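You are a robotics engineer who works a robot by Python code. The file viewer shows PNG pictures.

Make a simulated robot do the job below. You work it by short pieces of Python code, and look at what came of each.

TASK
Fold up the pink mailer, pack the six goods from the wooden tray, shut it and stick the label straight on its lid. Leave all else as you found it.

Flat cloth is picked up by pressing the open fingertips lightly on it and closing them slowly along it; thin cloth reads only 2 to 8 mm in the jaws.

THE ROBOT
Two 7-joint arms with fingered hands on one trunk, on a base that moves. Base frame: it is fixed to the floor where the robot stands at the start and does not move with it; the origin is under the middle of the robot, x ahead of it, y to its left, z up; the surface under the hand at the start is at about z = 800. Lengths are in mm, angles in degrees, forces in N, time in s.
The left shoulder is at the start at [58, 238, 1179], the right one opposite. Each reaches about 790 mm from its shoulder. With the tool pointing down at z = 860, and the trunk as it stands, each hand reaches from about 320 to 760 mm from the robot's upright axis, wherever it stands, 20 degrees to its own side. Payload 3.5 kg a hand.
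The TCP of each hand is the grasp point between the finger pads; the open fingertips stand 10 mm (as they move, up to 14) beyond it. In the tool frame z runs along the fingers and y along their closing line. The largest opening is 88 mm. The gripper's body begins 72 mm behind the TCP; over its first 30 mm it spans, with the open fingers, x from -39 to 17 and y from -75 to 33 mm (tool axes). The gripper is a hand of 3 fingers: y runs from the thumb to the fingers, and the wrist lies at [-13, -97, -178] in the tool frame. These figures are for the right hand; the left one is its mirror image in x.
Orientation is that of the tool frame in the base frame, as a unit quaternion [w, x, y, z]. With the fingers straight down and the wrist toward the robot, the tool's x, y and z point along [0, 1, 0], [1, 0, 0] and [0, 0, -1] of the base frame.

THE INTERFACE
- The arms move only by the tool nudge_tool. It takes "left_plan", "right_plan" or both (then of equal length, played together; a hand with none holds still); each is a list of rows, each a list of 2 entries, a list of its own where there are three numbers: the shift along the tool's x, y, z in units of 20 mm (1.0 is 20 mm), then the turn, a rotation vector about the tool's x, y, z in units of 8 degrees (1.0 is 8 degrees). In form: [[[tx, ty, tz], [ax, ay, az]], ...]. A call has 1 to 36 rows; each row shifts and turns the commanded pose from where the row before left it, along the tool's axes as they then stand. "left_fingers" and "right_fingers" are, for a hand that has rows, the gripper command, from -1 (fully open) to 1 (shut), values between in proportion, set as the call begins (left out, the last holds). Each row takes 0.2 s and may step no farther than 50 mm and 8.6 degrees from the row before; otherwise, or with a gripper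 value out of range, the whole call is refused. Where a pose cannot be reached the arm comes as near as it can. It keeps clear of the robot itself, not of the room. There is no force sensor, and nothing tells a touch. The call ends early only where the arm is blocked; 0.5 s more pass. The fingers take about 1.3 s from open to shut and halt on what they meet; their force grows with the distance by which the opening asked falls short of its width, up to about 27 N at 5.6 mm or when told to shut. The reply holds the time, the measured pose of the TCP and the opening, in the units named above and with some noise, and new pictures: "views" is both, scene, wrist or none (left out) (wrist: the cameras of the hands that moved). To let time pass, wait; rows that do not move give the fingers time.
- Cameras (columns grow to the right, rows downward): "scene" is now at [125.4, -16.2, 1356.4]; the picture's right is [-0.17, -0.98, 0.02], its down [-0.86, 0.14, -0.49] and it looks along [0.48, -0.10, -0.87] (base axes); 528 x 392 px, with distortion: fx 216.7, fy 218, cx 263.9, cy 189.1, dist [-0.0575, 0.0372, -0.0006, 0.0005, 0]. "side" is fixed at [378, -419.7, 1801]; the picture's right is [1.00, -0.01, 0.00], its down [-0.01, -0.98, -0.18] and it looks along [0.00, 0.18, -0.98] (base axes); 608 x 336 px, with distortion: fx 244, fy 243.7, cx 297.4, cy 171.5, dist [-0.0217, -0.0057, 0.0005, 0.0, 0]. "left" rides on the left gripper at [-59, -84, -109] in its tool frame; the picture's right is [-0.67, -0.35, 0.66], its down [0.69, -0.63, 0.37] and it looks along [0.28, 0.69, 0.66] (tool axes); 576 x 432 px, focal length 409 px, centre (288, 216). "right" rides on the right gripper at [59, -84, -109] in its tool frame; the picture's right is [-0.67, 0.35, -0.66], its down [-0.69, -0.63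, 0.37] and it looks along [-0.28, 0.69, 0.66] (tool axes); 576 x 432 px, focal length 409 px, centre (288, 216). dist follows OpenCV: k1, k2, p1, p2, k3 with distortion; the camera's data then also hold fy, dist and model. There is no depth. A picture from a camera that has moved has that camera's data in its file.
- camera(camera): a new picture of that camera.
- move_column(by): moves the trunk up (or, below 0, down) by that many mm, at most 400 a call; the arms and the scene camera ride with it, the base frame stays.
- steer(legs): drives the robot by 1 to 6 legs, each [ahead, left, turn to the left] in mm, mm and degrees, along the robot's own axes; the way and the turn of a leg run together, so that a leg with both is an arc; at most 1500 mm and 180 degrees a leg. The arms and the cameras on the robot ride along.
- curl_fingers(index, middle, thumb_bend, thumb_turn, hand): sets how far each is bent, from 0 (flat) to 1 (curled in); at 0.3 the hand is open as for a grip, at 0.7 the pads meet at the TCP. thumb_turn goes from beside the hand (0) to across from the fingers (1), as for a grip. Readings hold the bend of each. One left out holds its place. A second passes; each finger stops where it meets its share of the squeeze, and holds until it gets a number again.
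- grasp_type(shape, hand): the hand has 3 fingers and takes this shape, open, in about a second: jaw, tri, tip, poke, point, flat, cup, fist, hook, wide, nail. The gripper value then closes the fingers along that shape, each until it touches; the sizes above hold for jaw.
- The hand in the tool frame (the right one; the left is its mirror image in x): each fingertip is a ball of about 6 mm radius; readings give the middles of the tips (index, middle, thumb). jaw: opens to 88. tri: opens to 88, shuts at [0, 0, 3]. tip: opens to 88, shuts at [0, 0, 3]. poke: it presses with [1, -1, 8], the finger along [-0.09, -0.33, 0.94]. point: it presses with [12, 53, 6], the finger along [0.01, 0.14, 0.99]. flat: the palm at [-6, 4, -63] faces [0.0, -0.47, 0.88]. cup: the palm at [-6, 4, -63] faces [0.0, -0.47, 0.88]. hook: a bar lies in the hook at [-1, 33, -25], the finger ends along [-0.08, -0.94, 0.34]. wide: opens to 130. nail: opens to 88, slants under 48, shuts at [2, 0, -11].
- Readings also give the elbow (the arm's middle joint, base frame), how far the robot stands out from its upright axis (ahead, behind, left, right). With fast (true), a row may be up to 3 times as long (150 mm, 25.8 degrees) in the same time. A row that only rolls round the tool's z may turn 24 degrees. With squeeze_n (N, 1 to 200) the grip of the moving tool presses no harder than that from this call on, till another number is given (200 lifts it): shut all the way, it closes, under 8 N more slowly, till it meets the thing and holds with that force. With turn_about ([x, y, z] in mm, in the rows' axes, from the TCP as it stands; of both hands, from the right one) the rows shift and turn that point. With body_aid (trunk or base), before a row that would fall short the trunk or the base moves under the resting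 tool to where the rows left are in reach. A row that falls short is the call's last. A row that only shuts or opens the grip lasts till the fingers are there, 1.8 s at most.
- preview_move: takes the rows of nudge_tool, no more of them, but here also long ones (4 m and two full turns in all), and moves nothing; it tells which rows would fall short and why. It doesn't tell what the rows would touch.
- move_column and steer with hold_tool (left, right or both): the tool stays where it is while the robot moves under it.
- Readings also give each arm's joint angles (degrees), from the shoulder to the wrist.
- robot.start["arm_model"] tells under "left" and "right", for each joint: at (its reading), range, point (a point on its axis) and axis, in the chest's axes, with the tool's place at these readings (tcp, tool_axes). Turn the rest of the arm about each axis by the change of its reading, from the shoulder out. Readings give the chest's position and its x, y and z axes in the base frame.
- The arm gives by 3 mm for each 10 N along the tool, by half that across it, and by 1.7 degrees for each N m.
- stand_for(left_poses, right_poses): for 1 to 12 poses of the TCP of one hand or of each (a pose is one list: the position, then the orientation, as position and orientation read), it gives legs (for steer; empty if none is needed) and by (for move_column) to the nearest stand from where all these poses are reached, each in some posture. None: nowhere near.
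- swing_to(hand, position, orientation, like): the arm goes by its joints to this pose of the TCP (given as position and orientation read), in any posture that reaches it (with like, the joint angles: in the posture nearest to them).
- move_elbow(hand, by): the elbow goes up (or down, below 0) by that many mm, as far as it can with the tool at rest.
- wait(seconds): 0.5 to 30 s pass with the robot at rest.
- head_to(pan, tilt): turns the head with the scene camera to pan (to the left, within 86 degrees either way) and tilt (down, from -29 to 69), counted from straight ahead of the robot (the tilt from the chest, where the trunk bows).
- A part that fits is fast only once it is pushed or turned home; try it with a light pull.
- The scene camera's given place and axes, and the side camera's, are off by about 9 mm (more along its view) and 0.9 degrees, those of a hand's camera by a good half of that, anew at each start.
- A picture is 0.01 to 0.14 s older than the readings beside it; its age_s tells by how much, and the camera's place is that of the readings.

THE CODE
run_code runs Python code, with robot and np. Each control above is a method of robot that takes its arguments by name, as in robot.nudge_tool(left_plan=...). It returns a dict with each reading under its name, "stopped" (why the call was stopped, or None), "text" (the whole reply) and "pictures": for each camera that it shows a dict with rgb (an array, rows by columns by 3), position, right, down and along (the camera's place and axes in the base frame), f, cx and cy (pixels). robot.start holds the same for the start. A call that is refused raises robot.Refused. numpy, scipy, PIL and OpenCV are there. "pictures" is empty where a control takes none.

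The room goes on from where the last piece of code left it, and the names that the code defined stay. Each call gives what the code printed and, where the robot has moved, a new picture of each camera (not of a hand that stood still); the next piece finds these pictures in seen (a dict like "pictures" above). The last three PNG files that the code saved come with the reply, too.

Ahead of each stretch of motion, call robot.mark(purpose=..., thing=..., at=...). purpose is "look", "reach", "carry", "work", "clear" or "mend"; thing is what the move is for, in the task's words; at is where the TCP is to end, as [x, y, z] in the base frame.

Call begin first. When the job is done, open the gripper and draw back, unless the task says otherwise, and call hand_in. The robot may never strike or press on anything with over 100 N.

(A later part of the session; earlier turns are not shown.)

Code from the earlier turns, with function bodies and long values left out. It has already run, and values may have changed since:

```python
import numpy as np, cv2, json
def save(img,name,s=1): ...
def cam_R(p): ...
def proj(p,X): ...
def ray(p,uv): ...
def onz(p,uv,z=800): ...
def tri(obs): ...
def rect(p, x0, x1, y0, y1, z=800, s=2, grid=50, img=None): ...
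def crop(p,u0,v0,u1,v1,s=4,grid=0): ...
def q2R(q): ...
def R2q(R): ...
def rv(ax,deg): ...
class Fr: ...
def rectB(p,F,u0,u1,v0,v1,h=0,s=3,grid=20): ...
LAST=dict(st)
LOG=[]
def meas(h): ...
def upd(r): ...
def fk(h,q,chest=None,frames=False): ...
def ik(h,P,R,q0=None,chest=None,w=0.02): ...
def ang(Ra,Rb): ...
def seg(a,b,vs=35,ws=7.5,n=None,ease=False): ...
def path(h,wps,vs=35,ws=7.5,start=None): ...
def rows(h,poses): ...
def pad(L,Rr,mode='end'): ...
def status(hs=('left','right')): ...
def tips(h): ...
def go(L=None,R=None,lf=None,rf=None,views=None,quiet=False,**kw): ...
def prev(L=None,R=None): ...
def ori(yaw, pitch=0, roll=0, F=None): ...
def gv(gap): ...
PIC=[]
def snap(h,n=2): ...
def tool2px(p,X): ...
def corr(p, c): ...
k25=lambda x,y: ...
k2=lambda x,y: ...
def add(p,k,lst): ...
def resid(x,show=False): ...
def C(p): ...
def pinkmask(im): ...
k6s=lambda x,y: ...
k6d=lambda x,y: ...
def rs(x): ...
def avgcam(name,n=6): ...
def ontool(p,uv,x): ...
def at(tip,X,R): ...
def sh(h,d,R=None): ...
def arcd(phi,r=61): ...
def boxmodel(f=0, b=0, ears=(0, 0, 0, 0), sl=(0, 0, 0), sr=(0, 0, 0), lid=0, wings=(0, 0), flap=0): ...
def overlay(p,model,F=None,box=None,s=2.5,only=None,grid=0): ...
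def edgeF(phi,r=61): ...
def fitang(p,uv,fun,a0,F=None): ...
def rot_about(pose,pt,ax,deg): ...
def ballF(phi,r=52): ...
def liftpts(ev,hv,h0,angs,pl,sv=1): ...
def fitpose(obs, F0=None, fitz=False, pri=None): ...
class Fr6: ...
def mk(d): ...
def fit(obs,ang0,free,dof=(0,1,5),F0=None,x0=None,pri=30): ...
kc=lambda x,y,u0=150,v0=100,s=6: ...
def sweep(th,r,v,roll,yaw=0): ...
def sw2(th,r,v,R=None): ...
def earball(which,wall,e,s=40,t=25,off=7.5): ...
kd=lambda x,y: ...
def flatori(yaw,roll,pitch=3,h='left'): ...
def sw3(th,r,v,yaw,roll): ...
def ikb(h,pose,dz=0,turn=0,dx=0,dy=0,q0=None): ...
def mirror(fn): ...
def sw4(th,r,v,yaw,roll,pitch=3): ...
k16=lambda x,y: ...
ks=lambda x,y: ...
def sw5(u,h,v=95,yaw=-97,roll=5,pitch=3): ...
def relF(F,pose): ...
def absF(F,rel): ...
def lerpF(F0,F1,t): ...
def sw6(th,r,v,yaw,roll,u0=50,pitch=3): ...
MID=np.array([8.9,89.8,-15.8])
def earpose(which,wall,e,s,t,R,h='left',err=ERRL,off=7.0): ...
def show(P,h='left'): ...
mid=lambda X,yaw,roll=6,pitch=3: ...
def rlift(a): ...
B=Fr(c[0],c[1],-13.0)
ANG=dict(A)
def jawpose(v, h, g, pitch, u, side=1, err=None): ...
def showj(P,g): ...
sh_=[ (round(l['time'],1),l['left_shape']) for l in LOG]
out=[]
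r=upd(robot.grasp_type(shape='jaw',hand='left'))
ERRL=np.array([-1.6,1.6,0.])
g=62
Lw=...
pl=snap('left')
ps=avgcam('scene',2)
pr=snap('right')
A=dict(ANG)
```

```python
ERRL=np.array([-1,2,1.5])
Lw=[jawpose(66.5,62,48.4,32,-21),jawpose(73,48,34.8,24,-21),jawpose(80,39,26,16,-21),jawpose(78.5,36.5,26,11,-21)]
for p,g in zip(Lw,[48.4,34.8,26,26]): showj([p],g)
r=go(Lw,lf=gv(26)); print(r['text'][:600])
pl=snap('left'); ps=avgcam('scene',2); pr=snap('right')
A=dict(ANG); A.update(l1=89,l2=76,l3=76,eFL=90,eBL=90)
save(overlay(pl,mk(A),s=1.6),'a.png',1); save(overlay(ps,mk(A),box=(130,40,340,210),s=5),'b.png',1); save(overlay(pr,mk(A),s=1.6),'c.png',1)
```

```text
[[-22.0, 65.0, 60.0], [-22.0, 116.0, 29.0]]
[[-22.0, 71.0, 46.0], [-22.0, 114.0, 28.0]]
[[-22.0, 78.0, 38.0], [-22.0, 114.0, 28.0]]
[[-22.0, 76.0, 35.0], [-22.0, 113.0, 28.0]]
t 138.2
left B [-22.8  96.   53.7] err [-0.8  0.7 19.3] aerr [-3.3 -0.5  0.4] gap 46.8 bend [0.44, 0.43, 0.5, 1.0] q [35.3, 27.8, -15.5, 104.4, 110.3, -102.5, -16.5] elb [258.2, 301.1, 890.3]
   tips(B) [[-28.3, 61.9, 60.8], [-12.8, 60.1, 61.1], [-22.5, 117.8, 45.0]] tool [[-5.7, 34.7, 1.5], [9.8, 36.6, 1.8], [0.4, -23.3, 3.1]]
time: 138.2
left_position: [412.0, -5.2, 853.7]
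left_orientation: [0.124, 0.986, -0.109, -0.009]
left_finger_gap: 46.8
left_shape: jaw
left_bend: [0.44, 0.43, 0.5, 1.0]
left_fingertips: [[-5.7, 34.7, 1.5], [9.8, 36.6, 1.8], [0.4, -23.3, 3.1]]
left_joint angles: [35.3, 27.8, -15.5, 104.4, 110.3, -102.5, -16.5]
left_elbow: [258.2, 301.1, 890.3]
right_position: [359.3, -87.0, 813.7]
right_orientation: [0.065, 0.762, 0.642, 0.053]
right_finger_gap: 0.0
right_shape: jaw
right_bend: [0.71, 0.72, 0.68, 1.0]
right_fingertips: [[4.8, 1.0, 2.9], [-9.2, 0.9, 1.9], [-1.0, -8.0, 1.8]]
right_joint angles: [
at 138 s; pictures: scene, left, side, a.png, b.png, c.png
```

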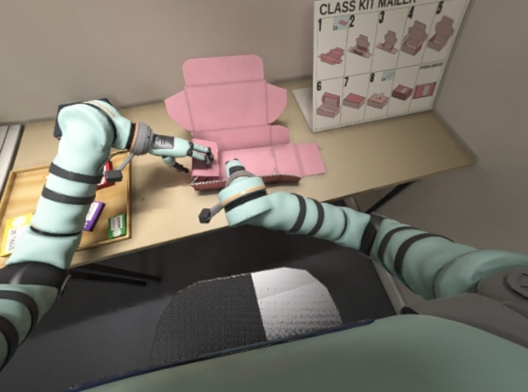

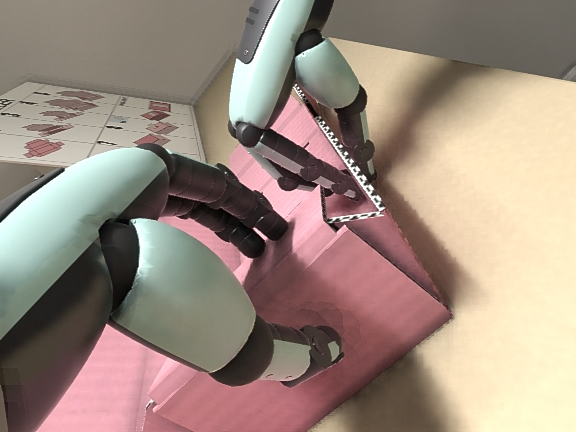

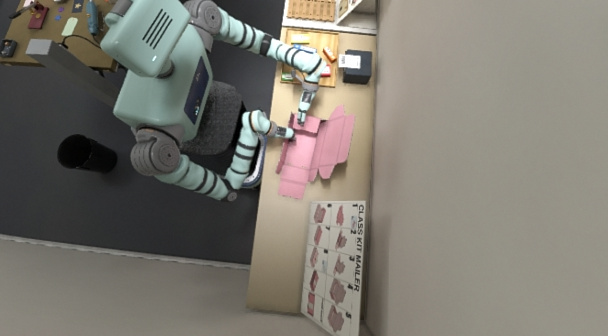

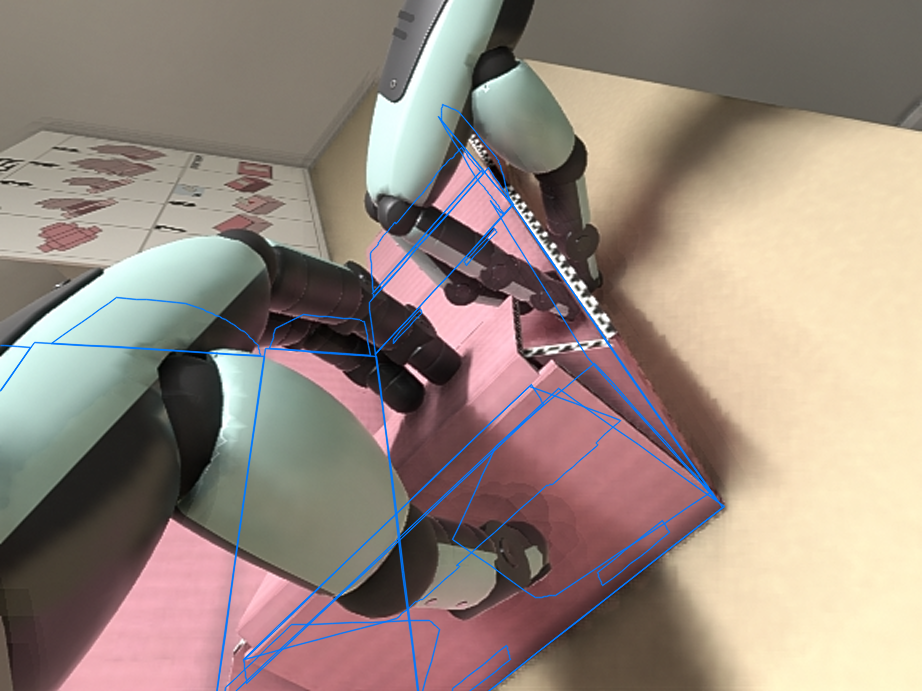

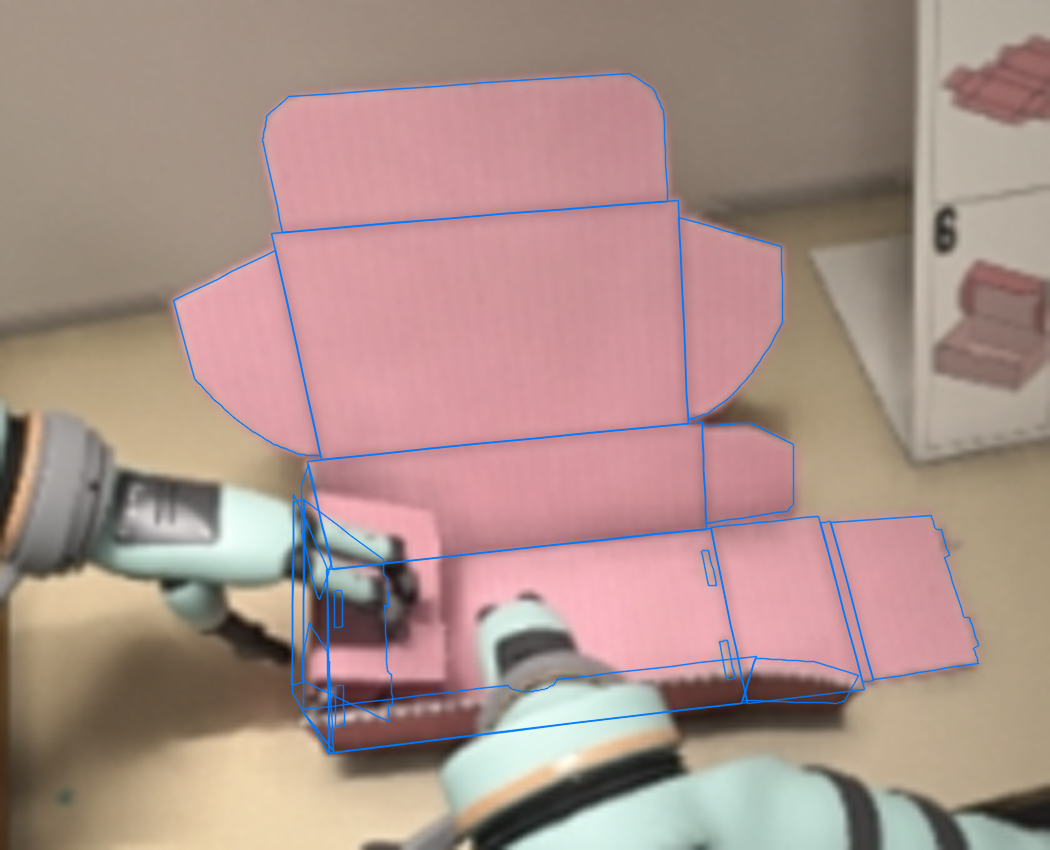

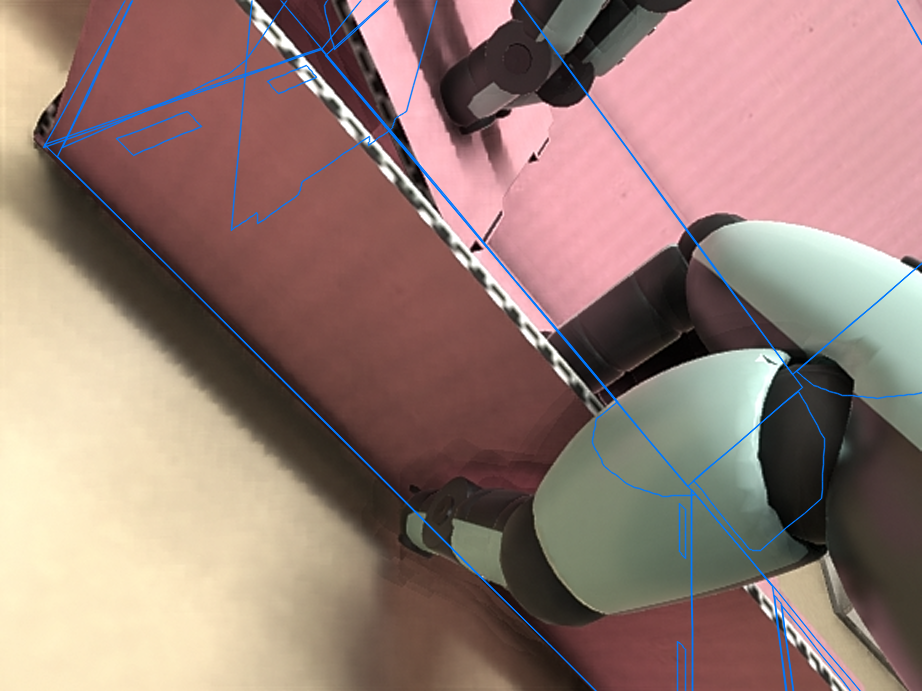

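```python
save(crop(pl,240,120,460,330,4.5,20),'a.png',1); save(crop(ps,170,120,260,200,10,10),'b.png',1); save(crop(pr,130,0,400,220,3.5,20),'c.png',1)
```

```text
at 138 s; pictures: a.png, b.png, c.png
```

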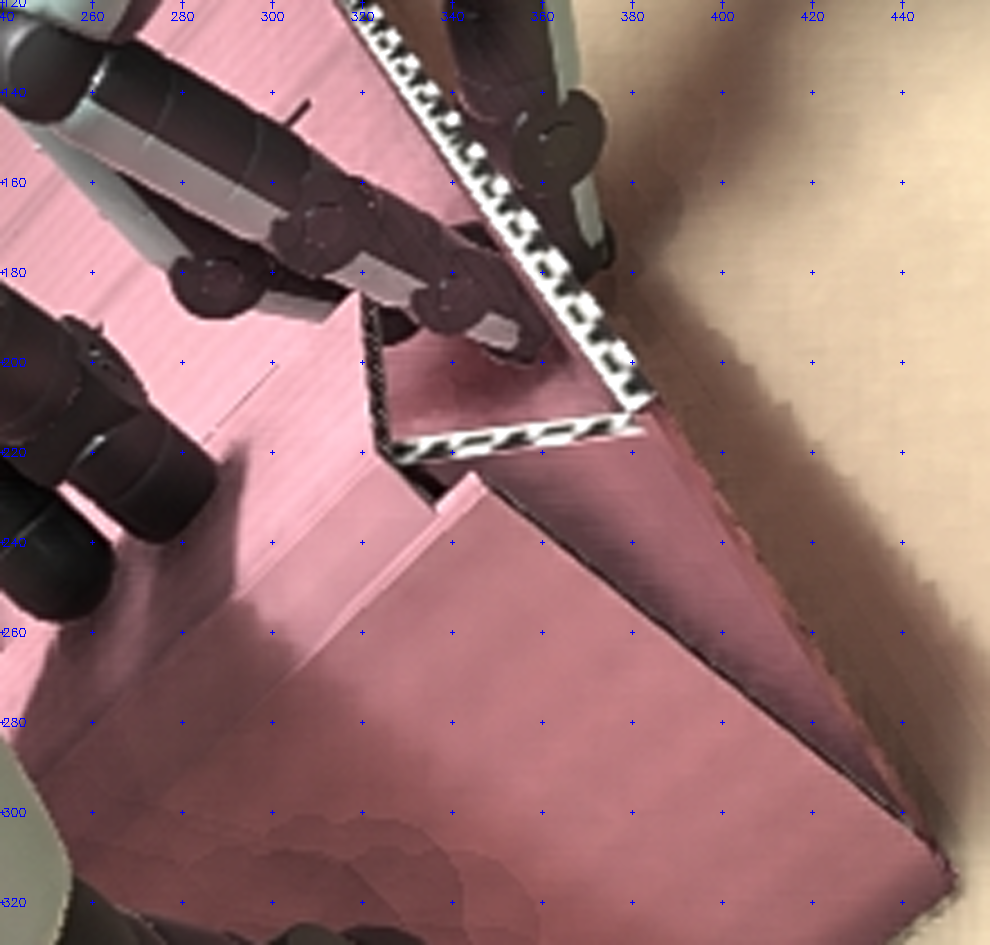

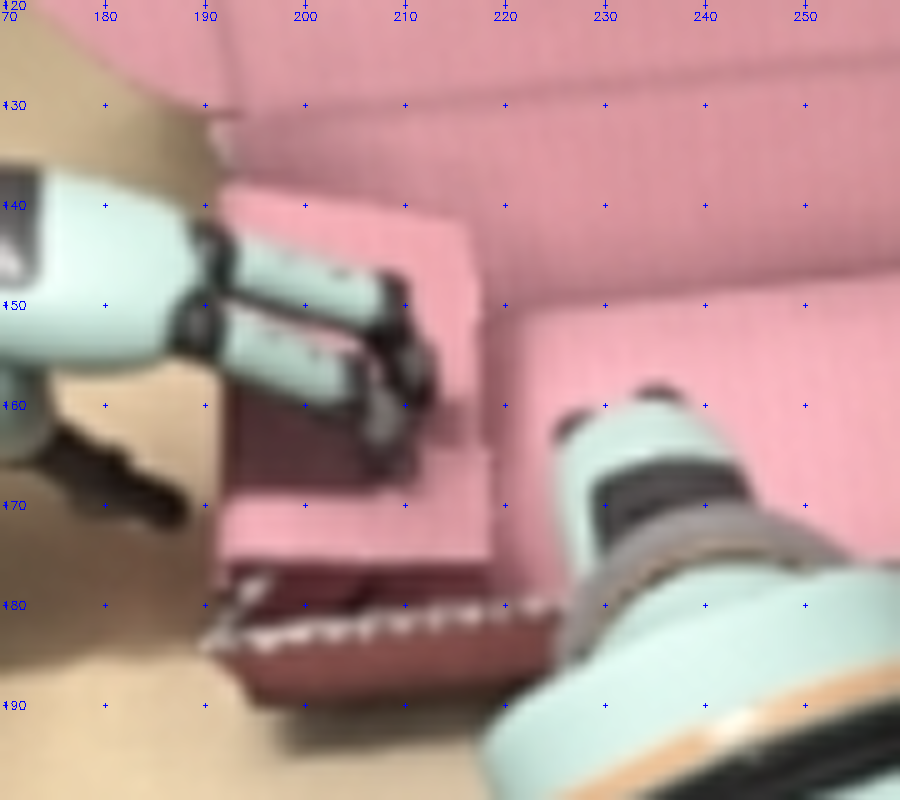

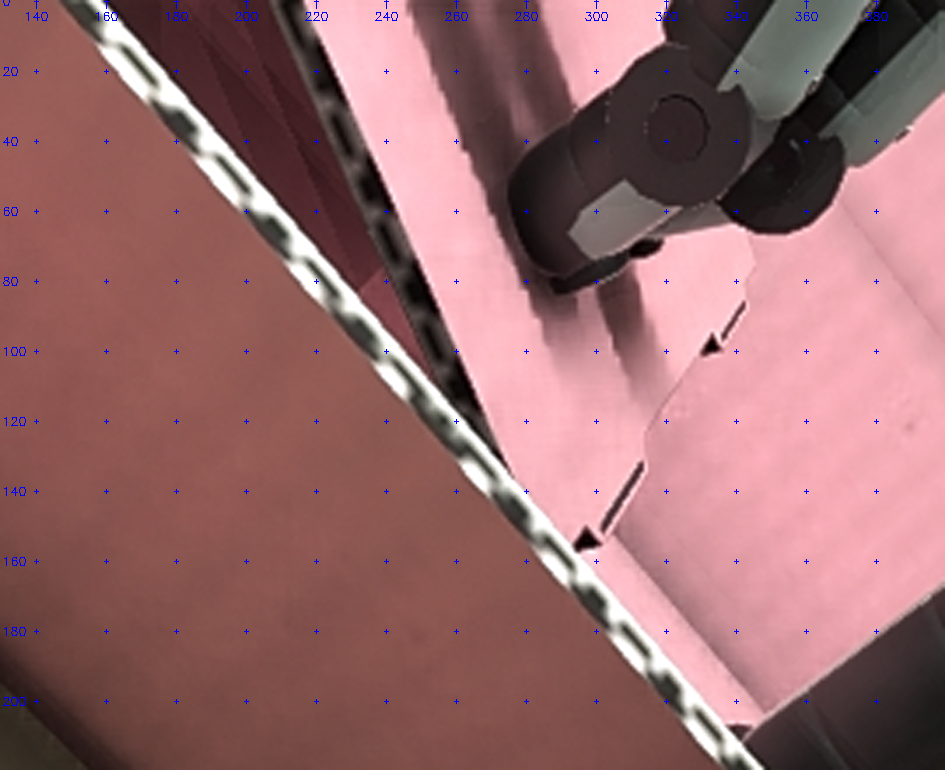

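```python
L_=[p for p in PIC if p['hand']=='left']; R_=[p for p in PIC if p['hand']=='right']
pl0=L_[-2]; pl00=L_[-3]
save(np.hstack([crop(pl0,300,140,420,290,4,20),crop(pl00,280,90,400,240,4,20)]),'a.png',1)
obs=[(pl,(380,212),'eFL',5),(pl,(326,220),'eFL',4),(pl,(345,225),'outerL',2),(pl,(452,316),'floor',3),(pl,(320,185),'innerL',10),(pl,(384,209),'front',1),(pr,(300,156),'innerL',8),(pr,(346,78),'innerL',1),(ps,(218.5,175),'innerL',10),(ps,(216,142),'innerL',1)]
A=dict(ANG); A.update(l1=89,l2=55,l3=50,eFL=120,eBL=90)
x,A=fit(obs,A,['f','eFL','l1','l2','l3'],dof=(0,1,5))
F=Fr6(B,x)
save(overlay(pl,mk(A),F,box=(140,60,480,432),s=2.5),'b.png',1); save(overlay(pr,mk(A),F,s=1.6),'c.png',1)
print(mk(A)['eFL'].round(1)); print(mk(A)['innerL'][[0,1,10,11]].round(1))
```

```text
pose [-1.2 -0.5  0.   0.   0.  -0. ] {'f': 76.7, 'eFL': 133.8, 'l1': 95.0, 'l2': 33.8, 'l3': 70.5} res [2.9 0.7 1.  0.9 0.5 0.5 1.2 0.4 1.1 0.3]
[[-57.5 104.3   4.4]
 [-23.4  70.7  12.4]
 [-21.4  68.   16.5]
 [-29.4  68.   50.1]
 [-50.2  85.1  60.5]
 [-70.2 104.3  57.9]]
[[ 52.   98.1  67.8]
 [ 49.6  42.5  48.3]
 [-49.6  42.5  48.3]
 [-52.   98.1  67.8]]
at 138 s; pictures: a.png, b.png, c.png
```

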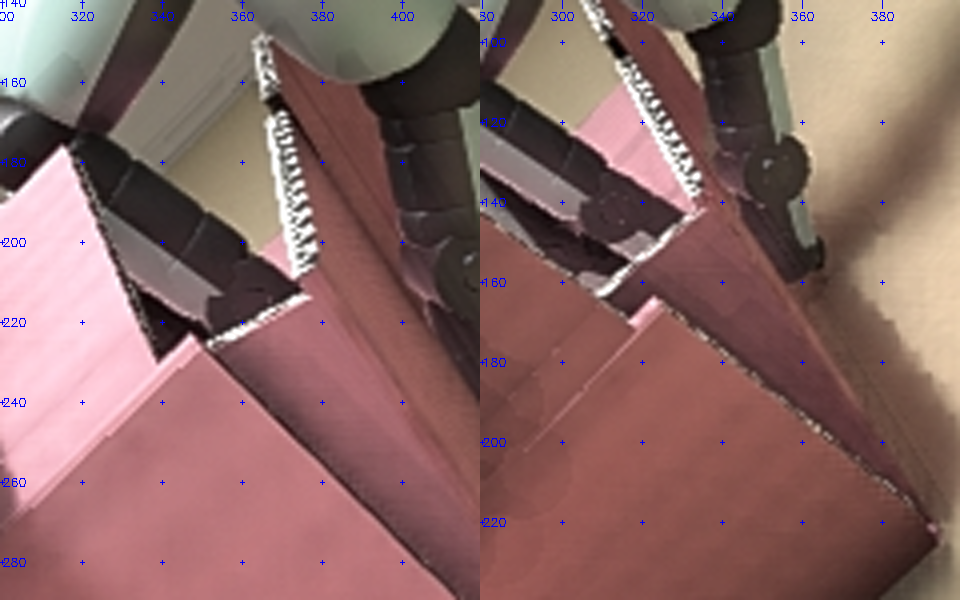

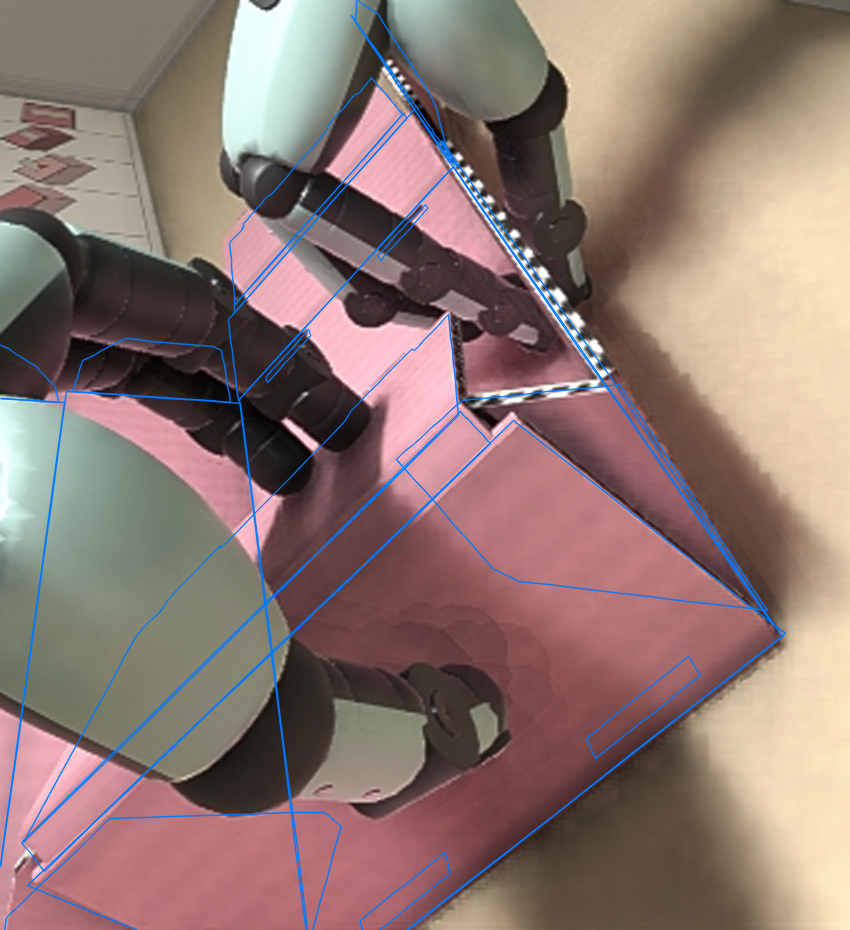

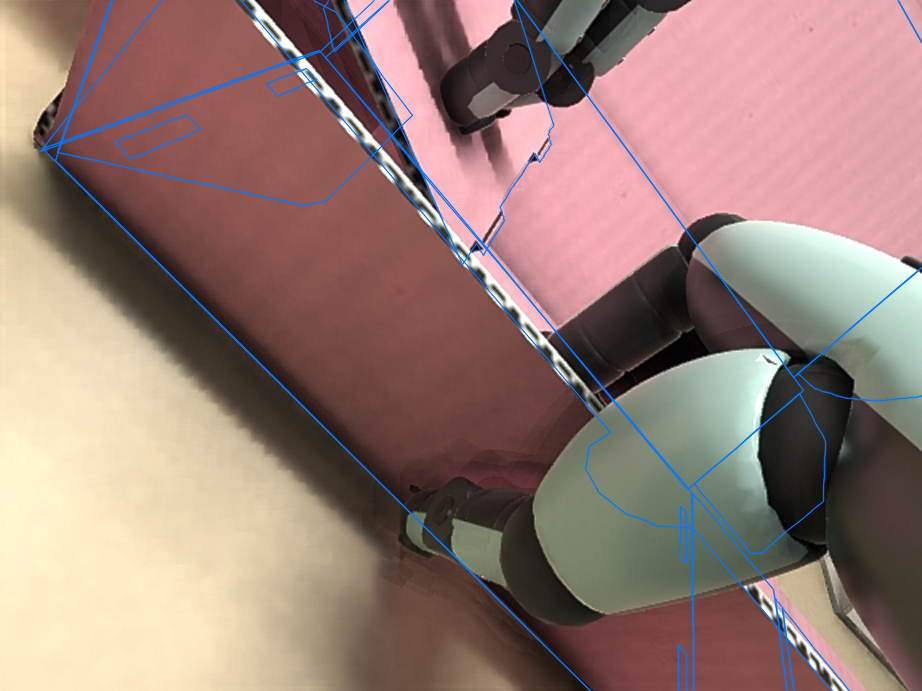

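```python
g=54
Lw=[jawpose(v,h,g,pt,-21) for v,h,pt in [(64,64,19),(67,73,27),(71,80,35),(74,84,42)]]
showj(Lw,g)
robot.mark(purpose='mend',thing='left inner wall of the pink mailer (lies on the front ear): lift it off',at=list(map(float,Lw[-1][0])))
r=go(Lw,lf=gv(g))
pl=snap('left'); ps=avgcam('scene',3); pr=snap('right'); status(['right'])
A.update(l1=86,l2=40,l3=40,eFL=88,eBL=88)
save(overlay(pl,mk(A),F,s=1.6),'a.png',1); save(overlay(ps,mk(A),F,box=(160,100,280,210),s=8),'b.png',1); save(overlay(pr,mk(A),F,s=1.6),'c.png',1)
```

```text
[[-22.0, 62.0, 62.0], [-22.0, 124.0, 42.0]]
[[-22.0, 65.0, 72.0], [-22.0, 124.0, 42.0]]
[[-22.0, 69.0, 78.0], [-22.0, 123.0, 41.0]]
[[-22.0, 72.0, 82.0], [-22.0, 121.0, 39.0]]
t 140.3
left B [-23.2 100.8  64.3] err [-1.2  2.6  1.3] aerr [-0.1  0.1  0.4] gap 54.9 bend [0.45, 0.45, 0.45, 0.99] q [26.7, 20.8, -3.4, 96.5, 128.3, -98.7, -36.7] elb [212.1, 292.8, 857.7]
   tips(B) [[-28.1, 74.5, 84.3], [-14.3, 74.2, 85.2], [-24.0, 124.1, 39.4]] tool [[-5.1, 32.9, 2.8], [8.7, 33.8, 2.4], [-0.6, -34.0, 2.8]]
right B [-54.9   4.7  13.2] err [-0.1  3.8  6.2] aerr [-0.3 -0.2  0.2] gap 0.0 bend [0.71, 0.72, 0.68, 1.0] q [35.1, 15.8, -54.1, 122.1, 32.1, -125.5, 104.3] elb [116.8, -314.8, 857.2]
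   tips(B) [[-53.7, 9.6, 10.5], [-53.2, -1.9, 11.7], [-63.6, 4.2, 10.4]] tool [[4.8, 1.0, 2.9], [-6.7, 1.1, 1.7], [0.0, -9.1, 1.4]]
at 140 s; pictures: scene, left, side, a.png, b.png, c.png
```

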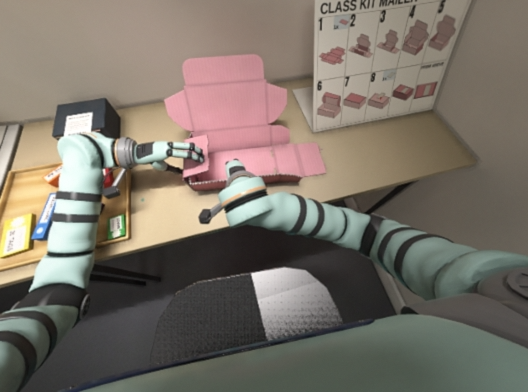

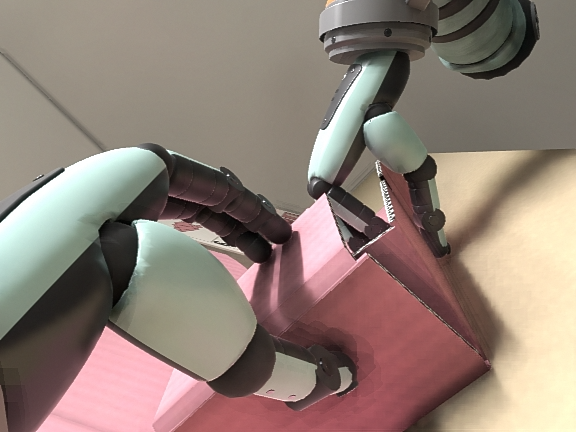

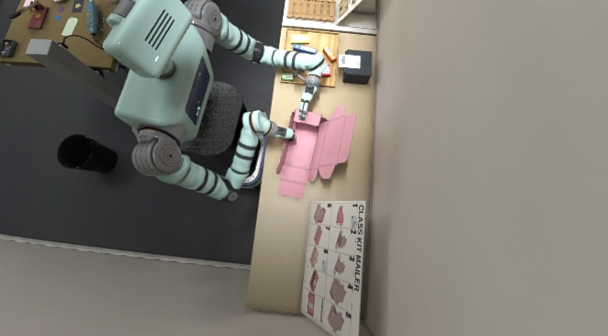

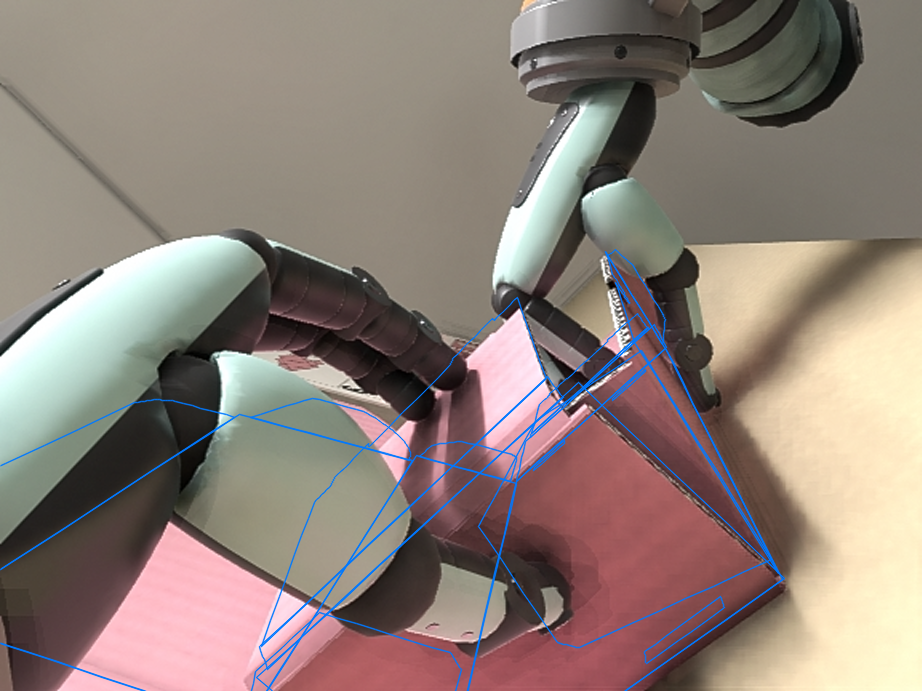

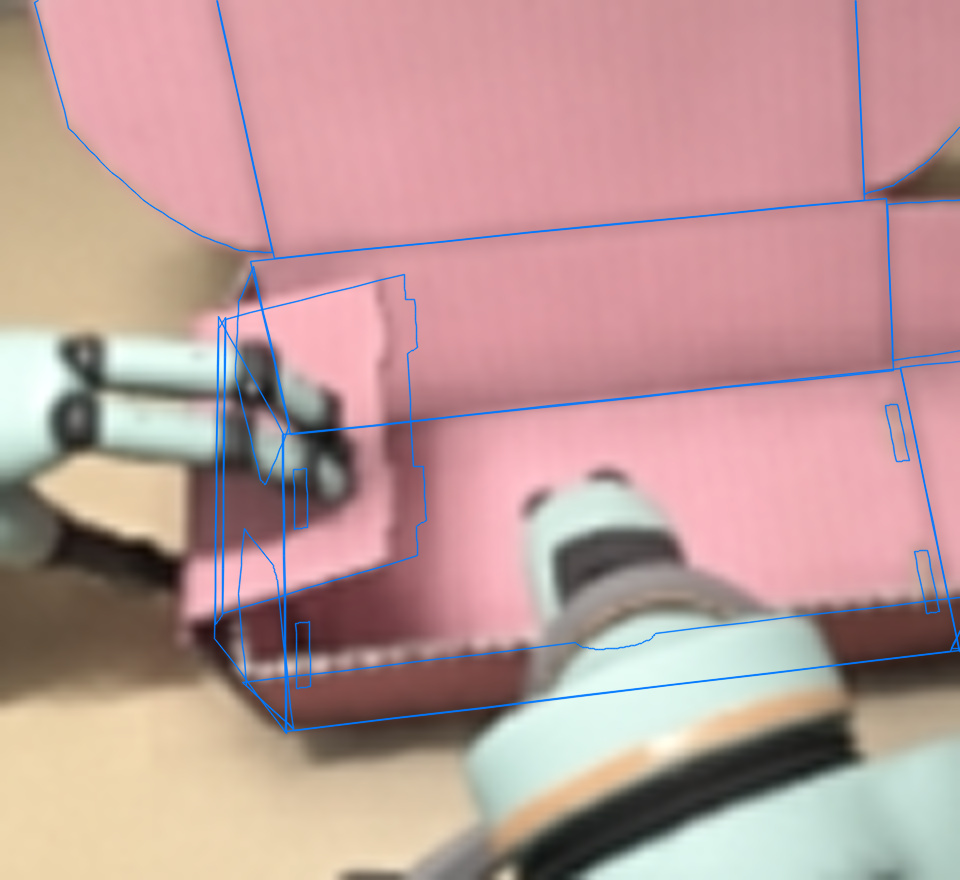

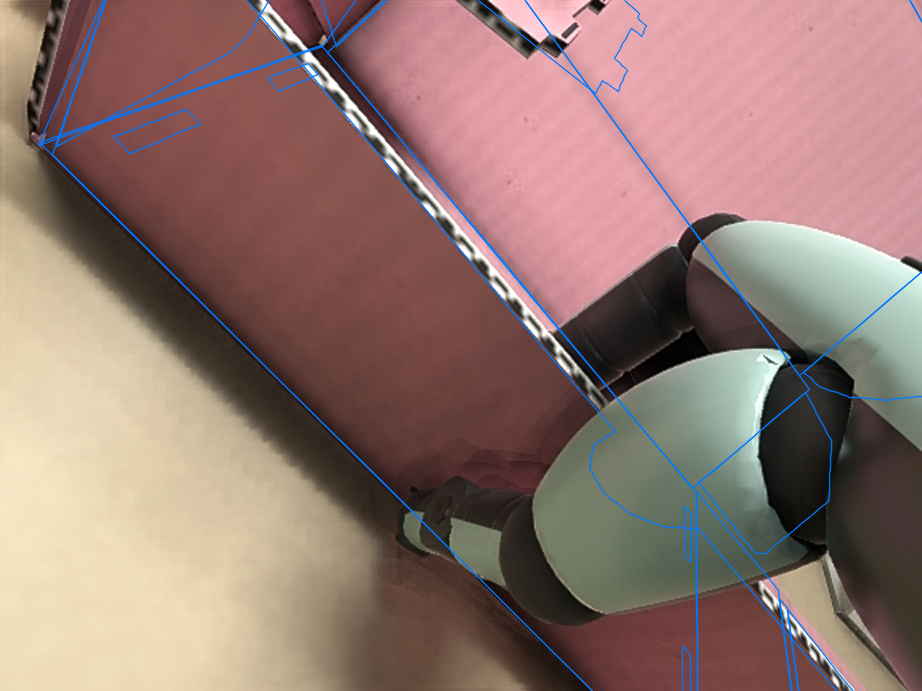

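```python
save(crop(pl,300,170,420,290,6,20),'c.png',1)
k8=lambda x,y:(160+x/8-.5,100+y/8-.5)
obs=[(pl,k16(586,404),'outerL',2),(pl,k16(784,585),'floor',3),(pl,k16(523,307),'innerL',10),(pl,k16(567,410),'innerL',11),(pl,k16(630,357),'front',1),(pr,k16(532,53),'innerL',10),(pr,k16(36,140),'floor',3),(pr,k16(323,44),'floor',0),(ps,k8(388,557),'innerL',10),(ps,k8(377,281),'innerL',1),(ps,k8(195,314),'outerL',1)]
x,A=fit(obs,A,['f','l1','l2','l3'],dof=(0,1,5))
F=Fr6(B,x)
save(overlay(pl,mk(A),F,box=(140,60,520,432),s=2.4),'a.png',1); save(overlay(ps,mk(A),F,box=(160,100,280,210),s=8),'b.png',1)
print(mk(A)['innerL'][[0,1]].round(1),mk(A)['outerL'][1].round(1)); print(F.inv(B.p(tips('left'))).round(1) if hasattr(F,'inv') else '')
```

```text
pose [-2.6 -0.3  0.   0.   0.  -0.8] {'f': 78.4, 'l1': 76.3, 'l2': 96.3, 'l3': -9.3} res [0.9 1.  0.4 1.  2.6 1.  0.6 0.5 1.9 0.8 2.1]
[[ 52.  116.1  62.4]
 [ 49.6  59.6  79.3]] [ 57.  121.9  62. ]
[[-26.4  74.5  84.3]
 [-12.6  74.3  85.2]
 [-23.  124.2  39.4]]
at 140 s; pictures: c.png, a.png, b.png
```

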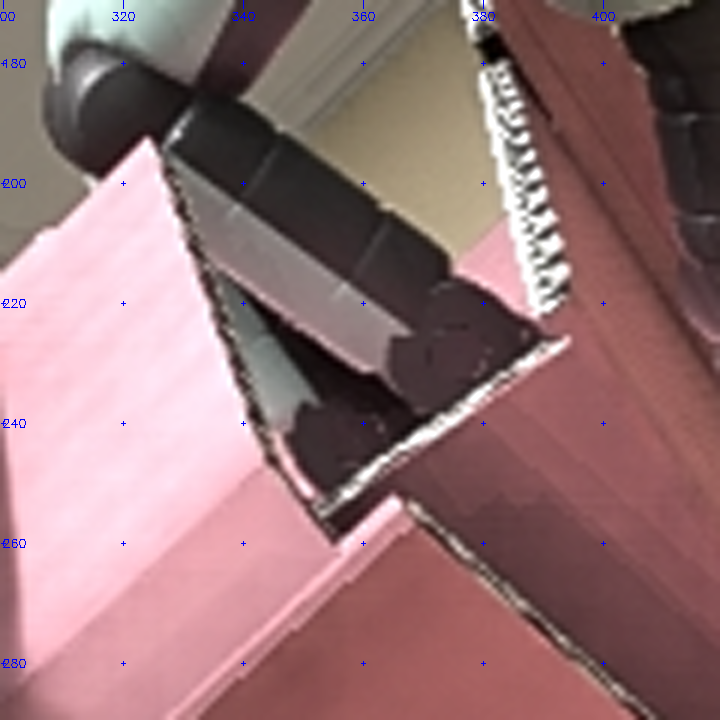

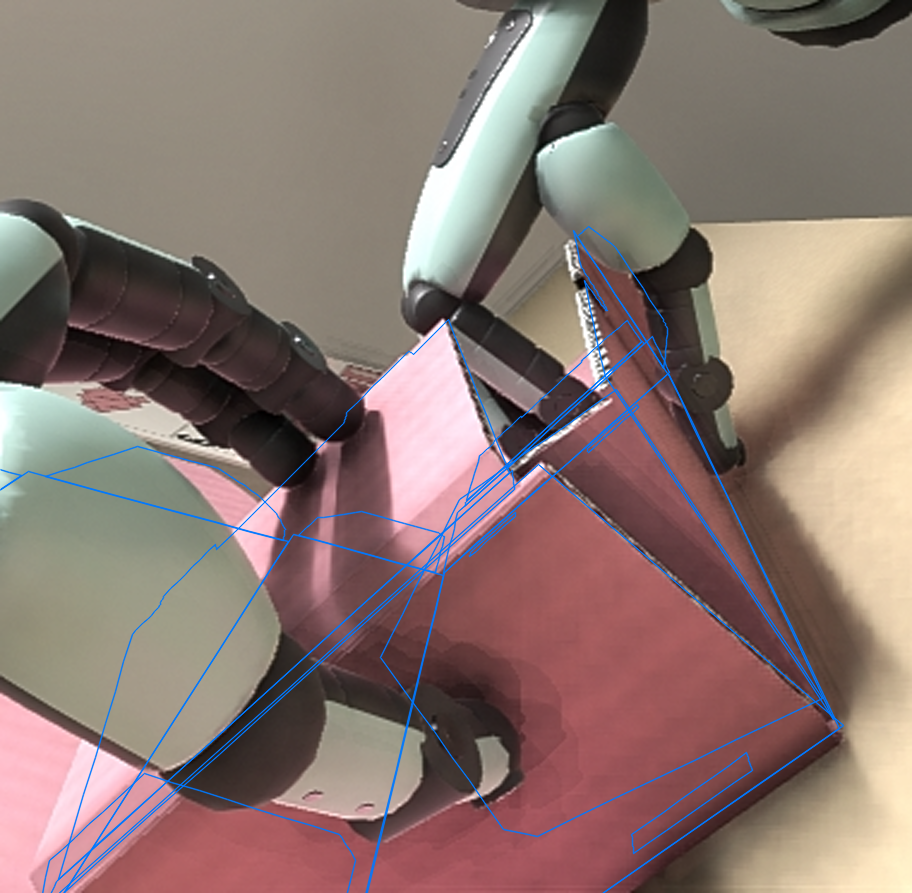

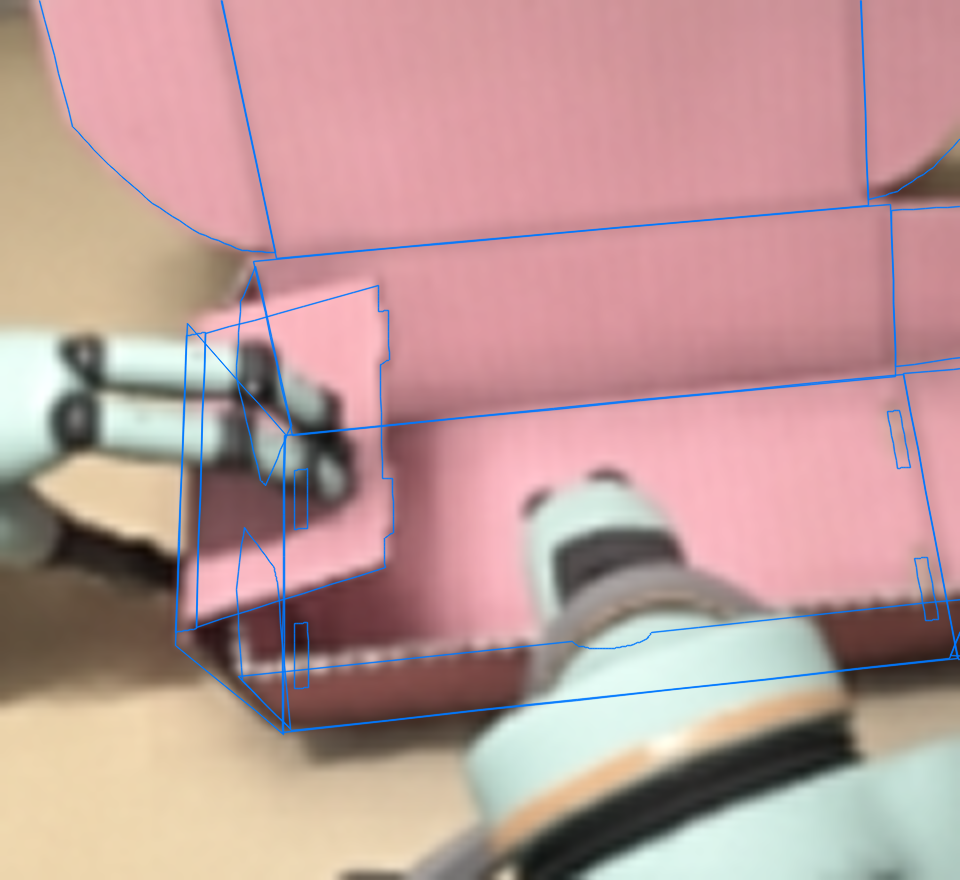

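```python
c=B.p((-1.6,-0.3,0)); B=Fr(c[0],c[1],-13.4); ANG.update(f=78)
ERRL=np.array([-1.2,2.5,1.3])
def thumbpose(v,h,g,pitch,u,side=1,err=None):
    err=ERRL if err is None else err
    return at((0,-g/2-6.3,2.8),np.array([u,side*v,h])-err,ori(-90*side,pitch))
g=50
Lw=[thumbpose(v,h,g,pt,-21) for v,h,pt in [(119,38,41),(116,36,37),(115.7,34,32),(115.5,33,28.5)]]
showj(Lw,g)
robot.mark(purpose='work',thing='left inner wall of the pink mailer (roll in)',at=list(map(float,jawpose(94,28,8,0,-21)[0])))
r=go(Lw,lf=gv(g))
pl=snap('left'); ps=avgcam('scene',3); pr=snap('right')
A.update(l1=88,l2=53,l3=53,eFL=88,eBL=88)
save(overlay(pl,mk(A),box=(140,60,520,432),s=2.4),'a.png',1); save(overlay(ps,mk(A),box=(160,100,280,210),s=8),'b.png',1); save(overlay(pr,mk(A),s=1.6),'c.png',1)
```

```text
[[-20.0, 70.0, 77.0], [-20.0, 116.0, 37.0]]
[[-20.0, 64.0, 72.0], [-20.0, 113.0, 35.0]]
[[-20.0, 61.0, 65.0], [-20.0, 113.0, 33.0]]
[[-20.0, 59.0, 61.0], [-20.0, 113.0, 32.0]]
t 141.7
left B [-20.9  89.8  52.4] err [-1.1  2.9  3.3] aerr [-0.5 -0.3  0.4] gap 40.0 bend [0.52, 0.51, 0.52, 1.0] q [30.1, 22.8, -8.8, 100.2, 117.4, -99.2, -28.7] elb [229.0, 292.6, 870.9]
   tips(B) [[-26.3, 65.5, 61.6], [-11.7, 65.1, 62.8], [-21.6, 111.5, 38.8]] tool [[-5.6, 25.7, 3.7], [9.0, 26.7, 2.9], [-0.6, -25.6, 1.4]]
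at 142 s; pictures: scene, left, side, a.png, b.png, c.png
```

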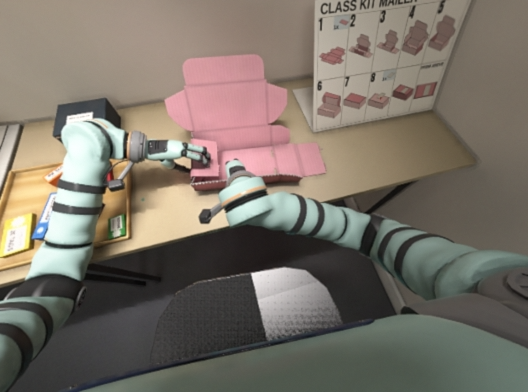

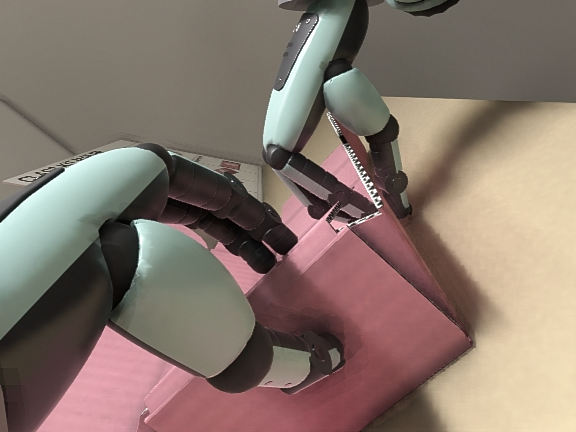

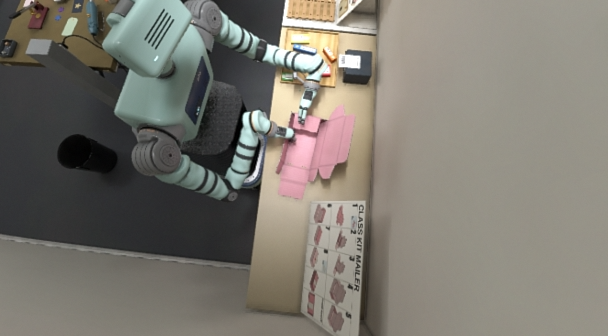

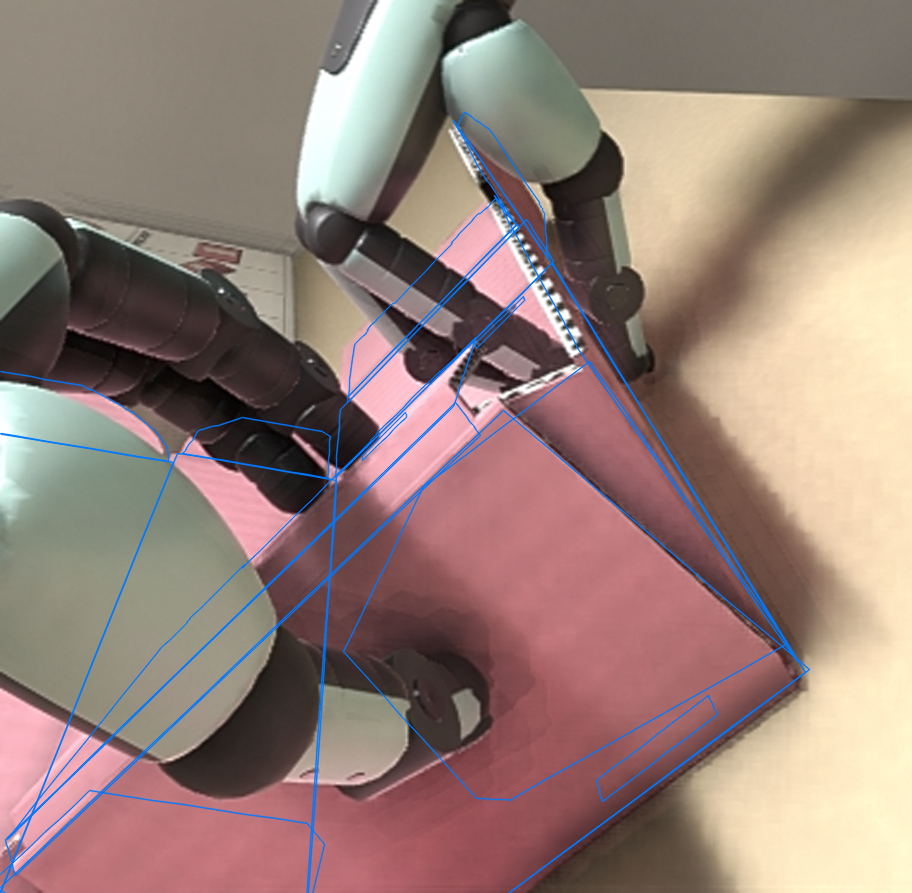

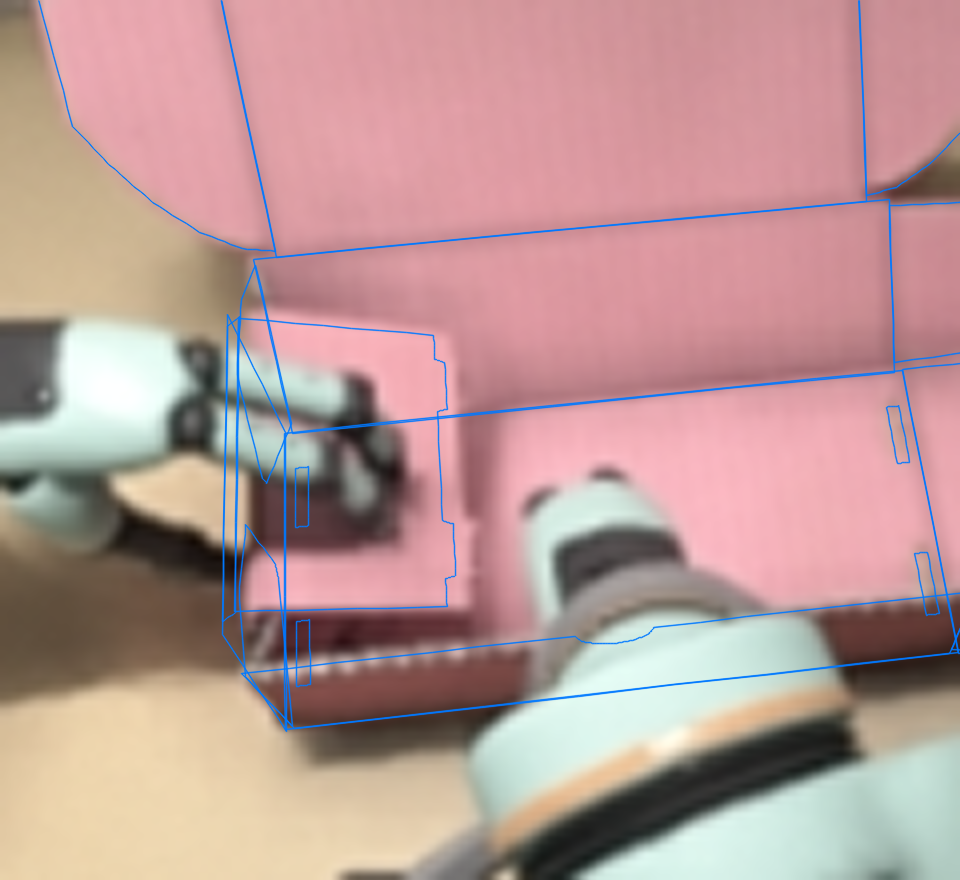

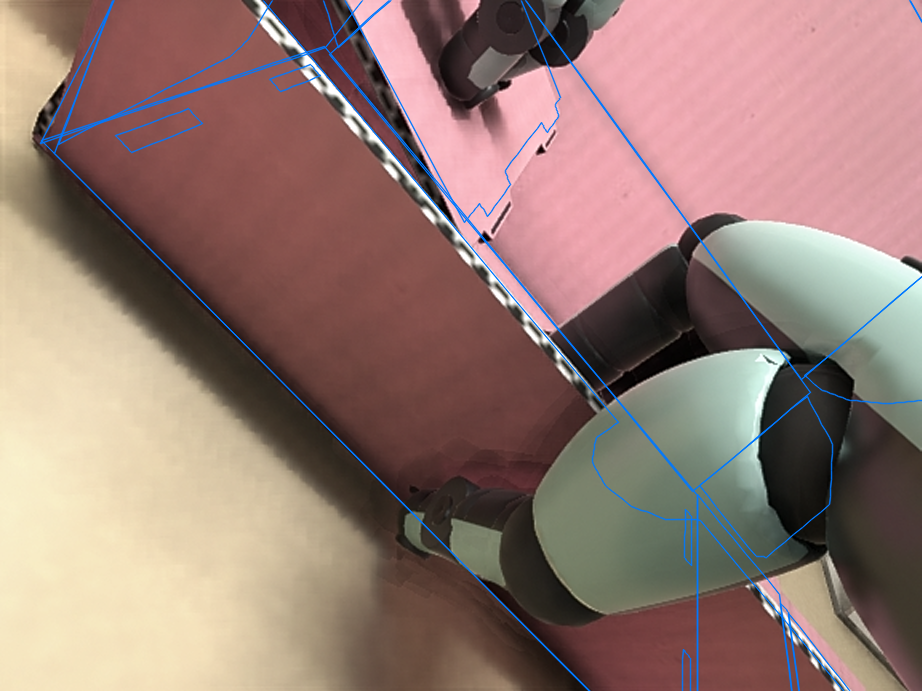

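```python
Lw=[sh('left',(0,3,2.5)),sh('left',(0,6.5,2.5))]
r=go(Lw)
pl=snap('left'); ps=avgcam('scene',3); pr=snap('right')
save(overlay(pl,mk(A),box=(140,60,520,432),s=2.4),'a.png',1); save(crop(pl,300,170,420,290,6,20),'b.png',1); save(overlay(pr,mk(A),s=1.6),'c.png',1)
```

```text
t 142.7
left B [-20.5  94.8  53.2] err [-0.7  1.5  1.6] aerr [-0.3  0.1  0.3] gap 47.3 bend [0.48, 0.48, 0.5, 1.0] q [30.0, 23.7, -8.7, 100.4, 118.2, -99.5, -28.3] elb [232.8, 298.4, 870.5]
   tips(B) [[-25.4, 66.8, 63.9], [-11.0, 67.3, 64.9], [-21.0, 119.5, 37.1]] tool [[-5.1, 29.6, 4.1], [9.3, 29.8, 3.0], [-0.3, -29.4, 2.2]]
at 143 s; pictures: scene, left, side, a.png, b.png, c.png
```

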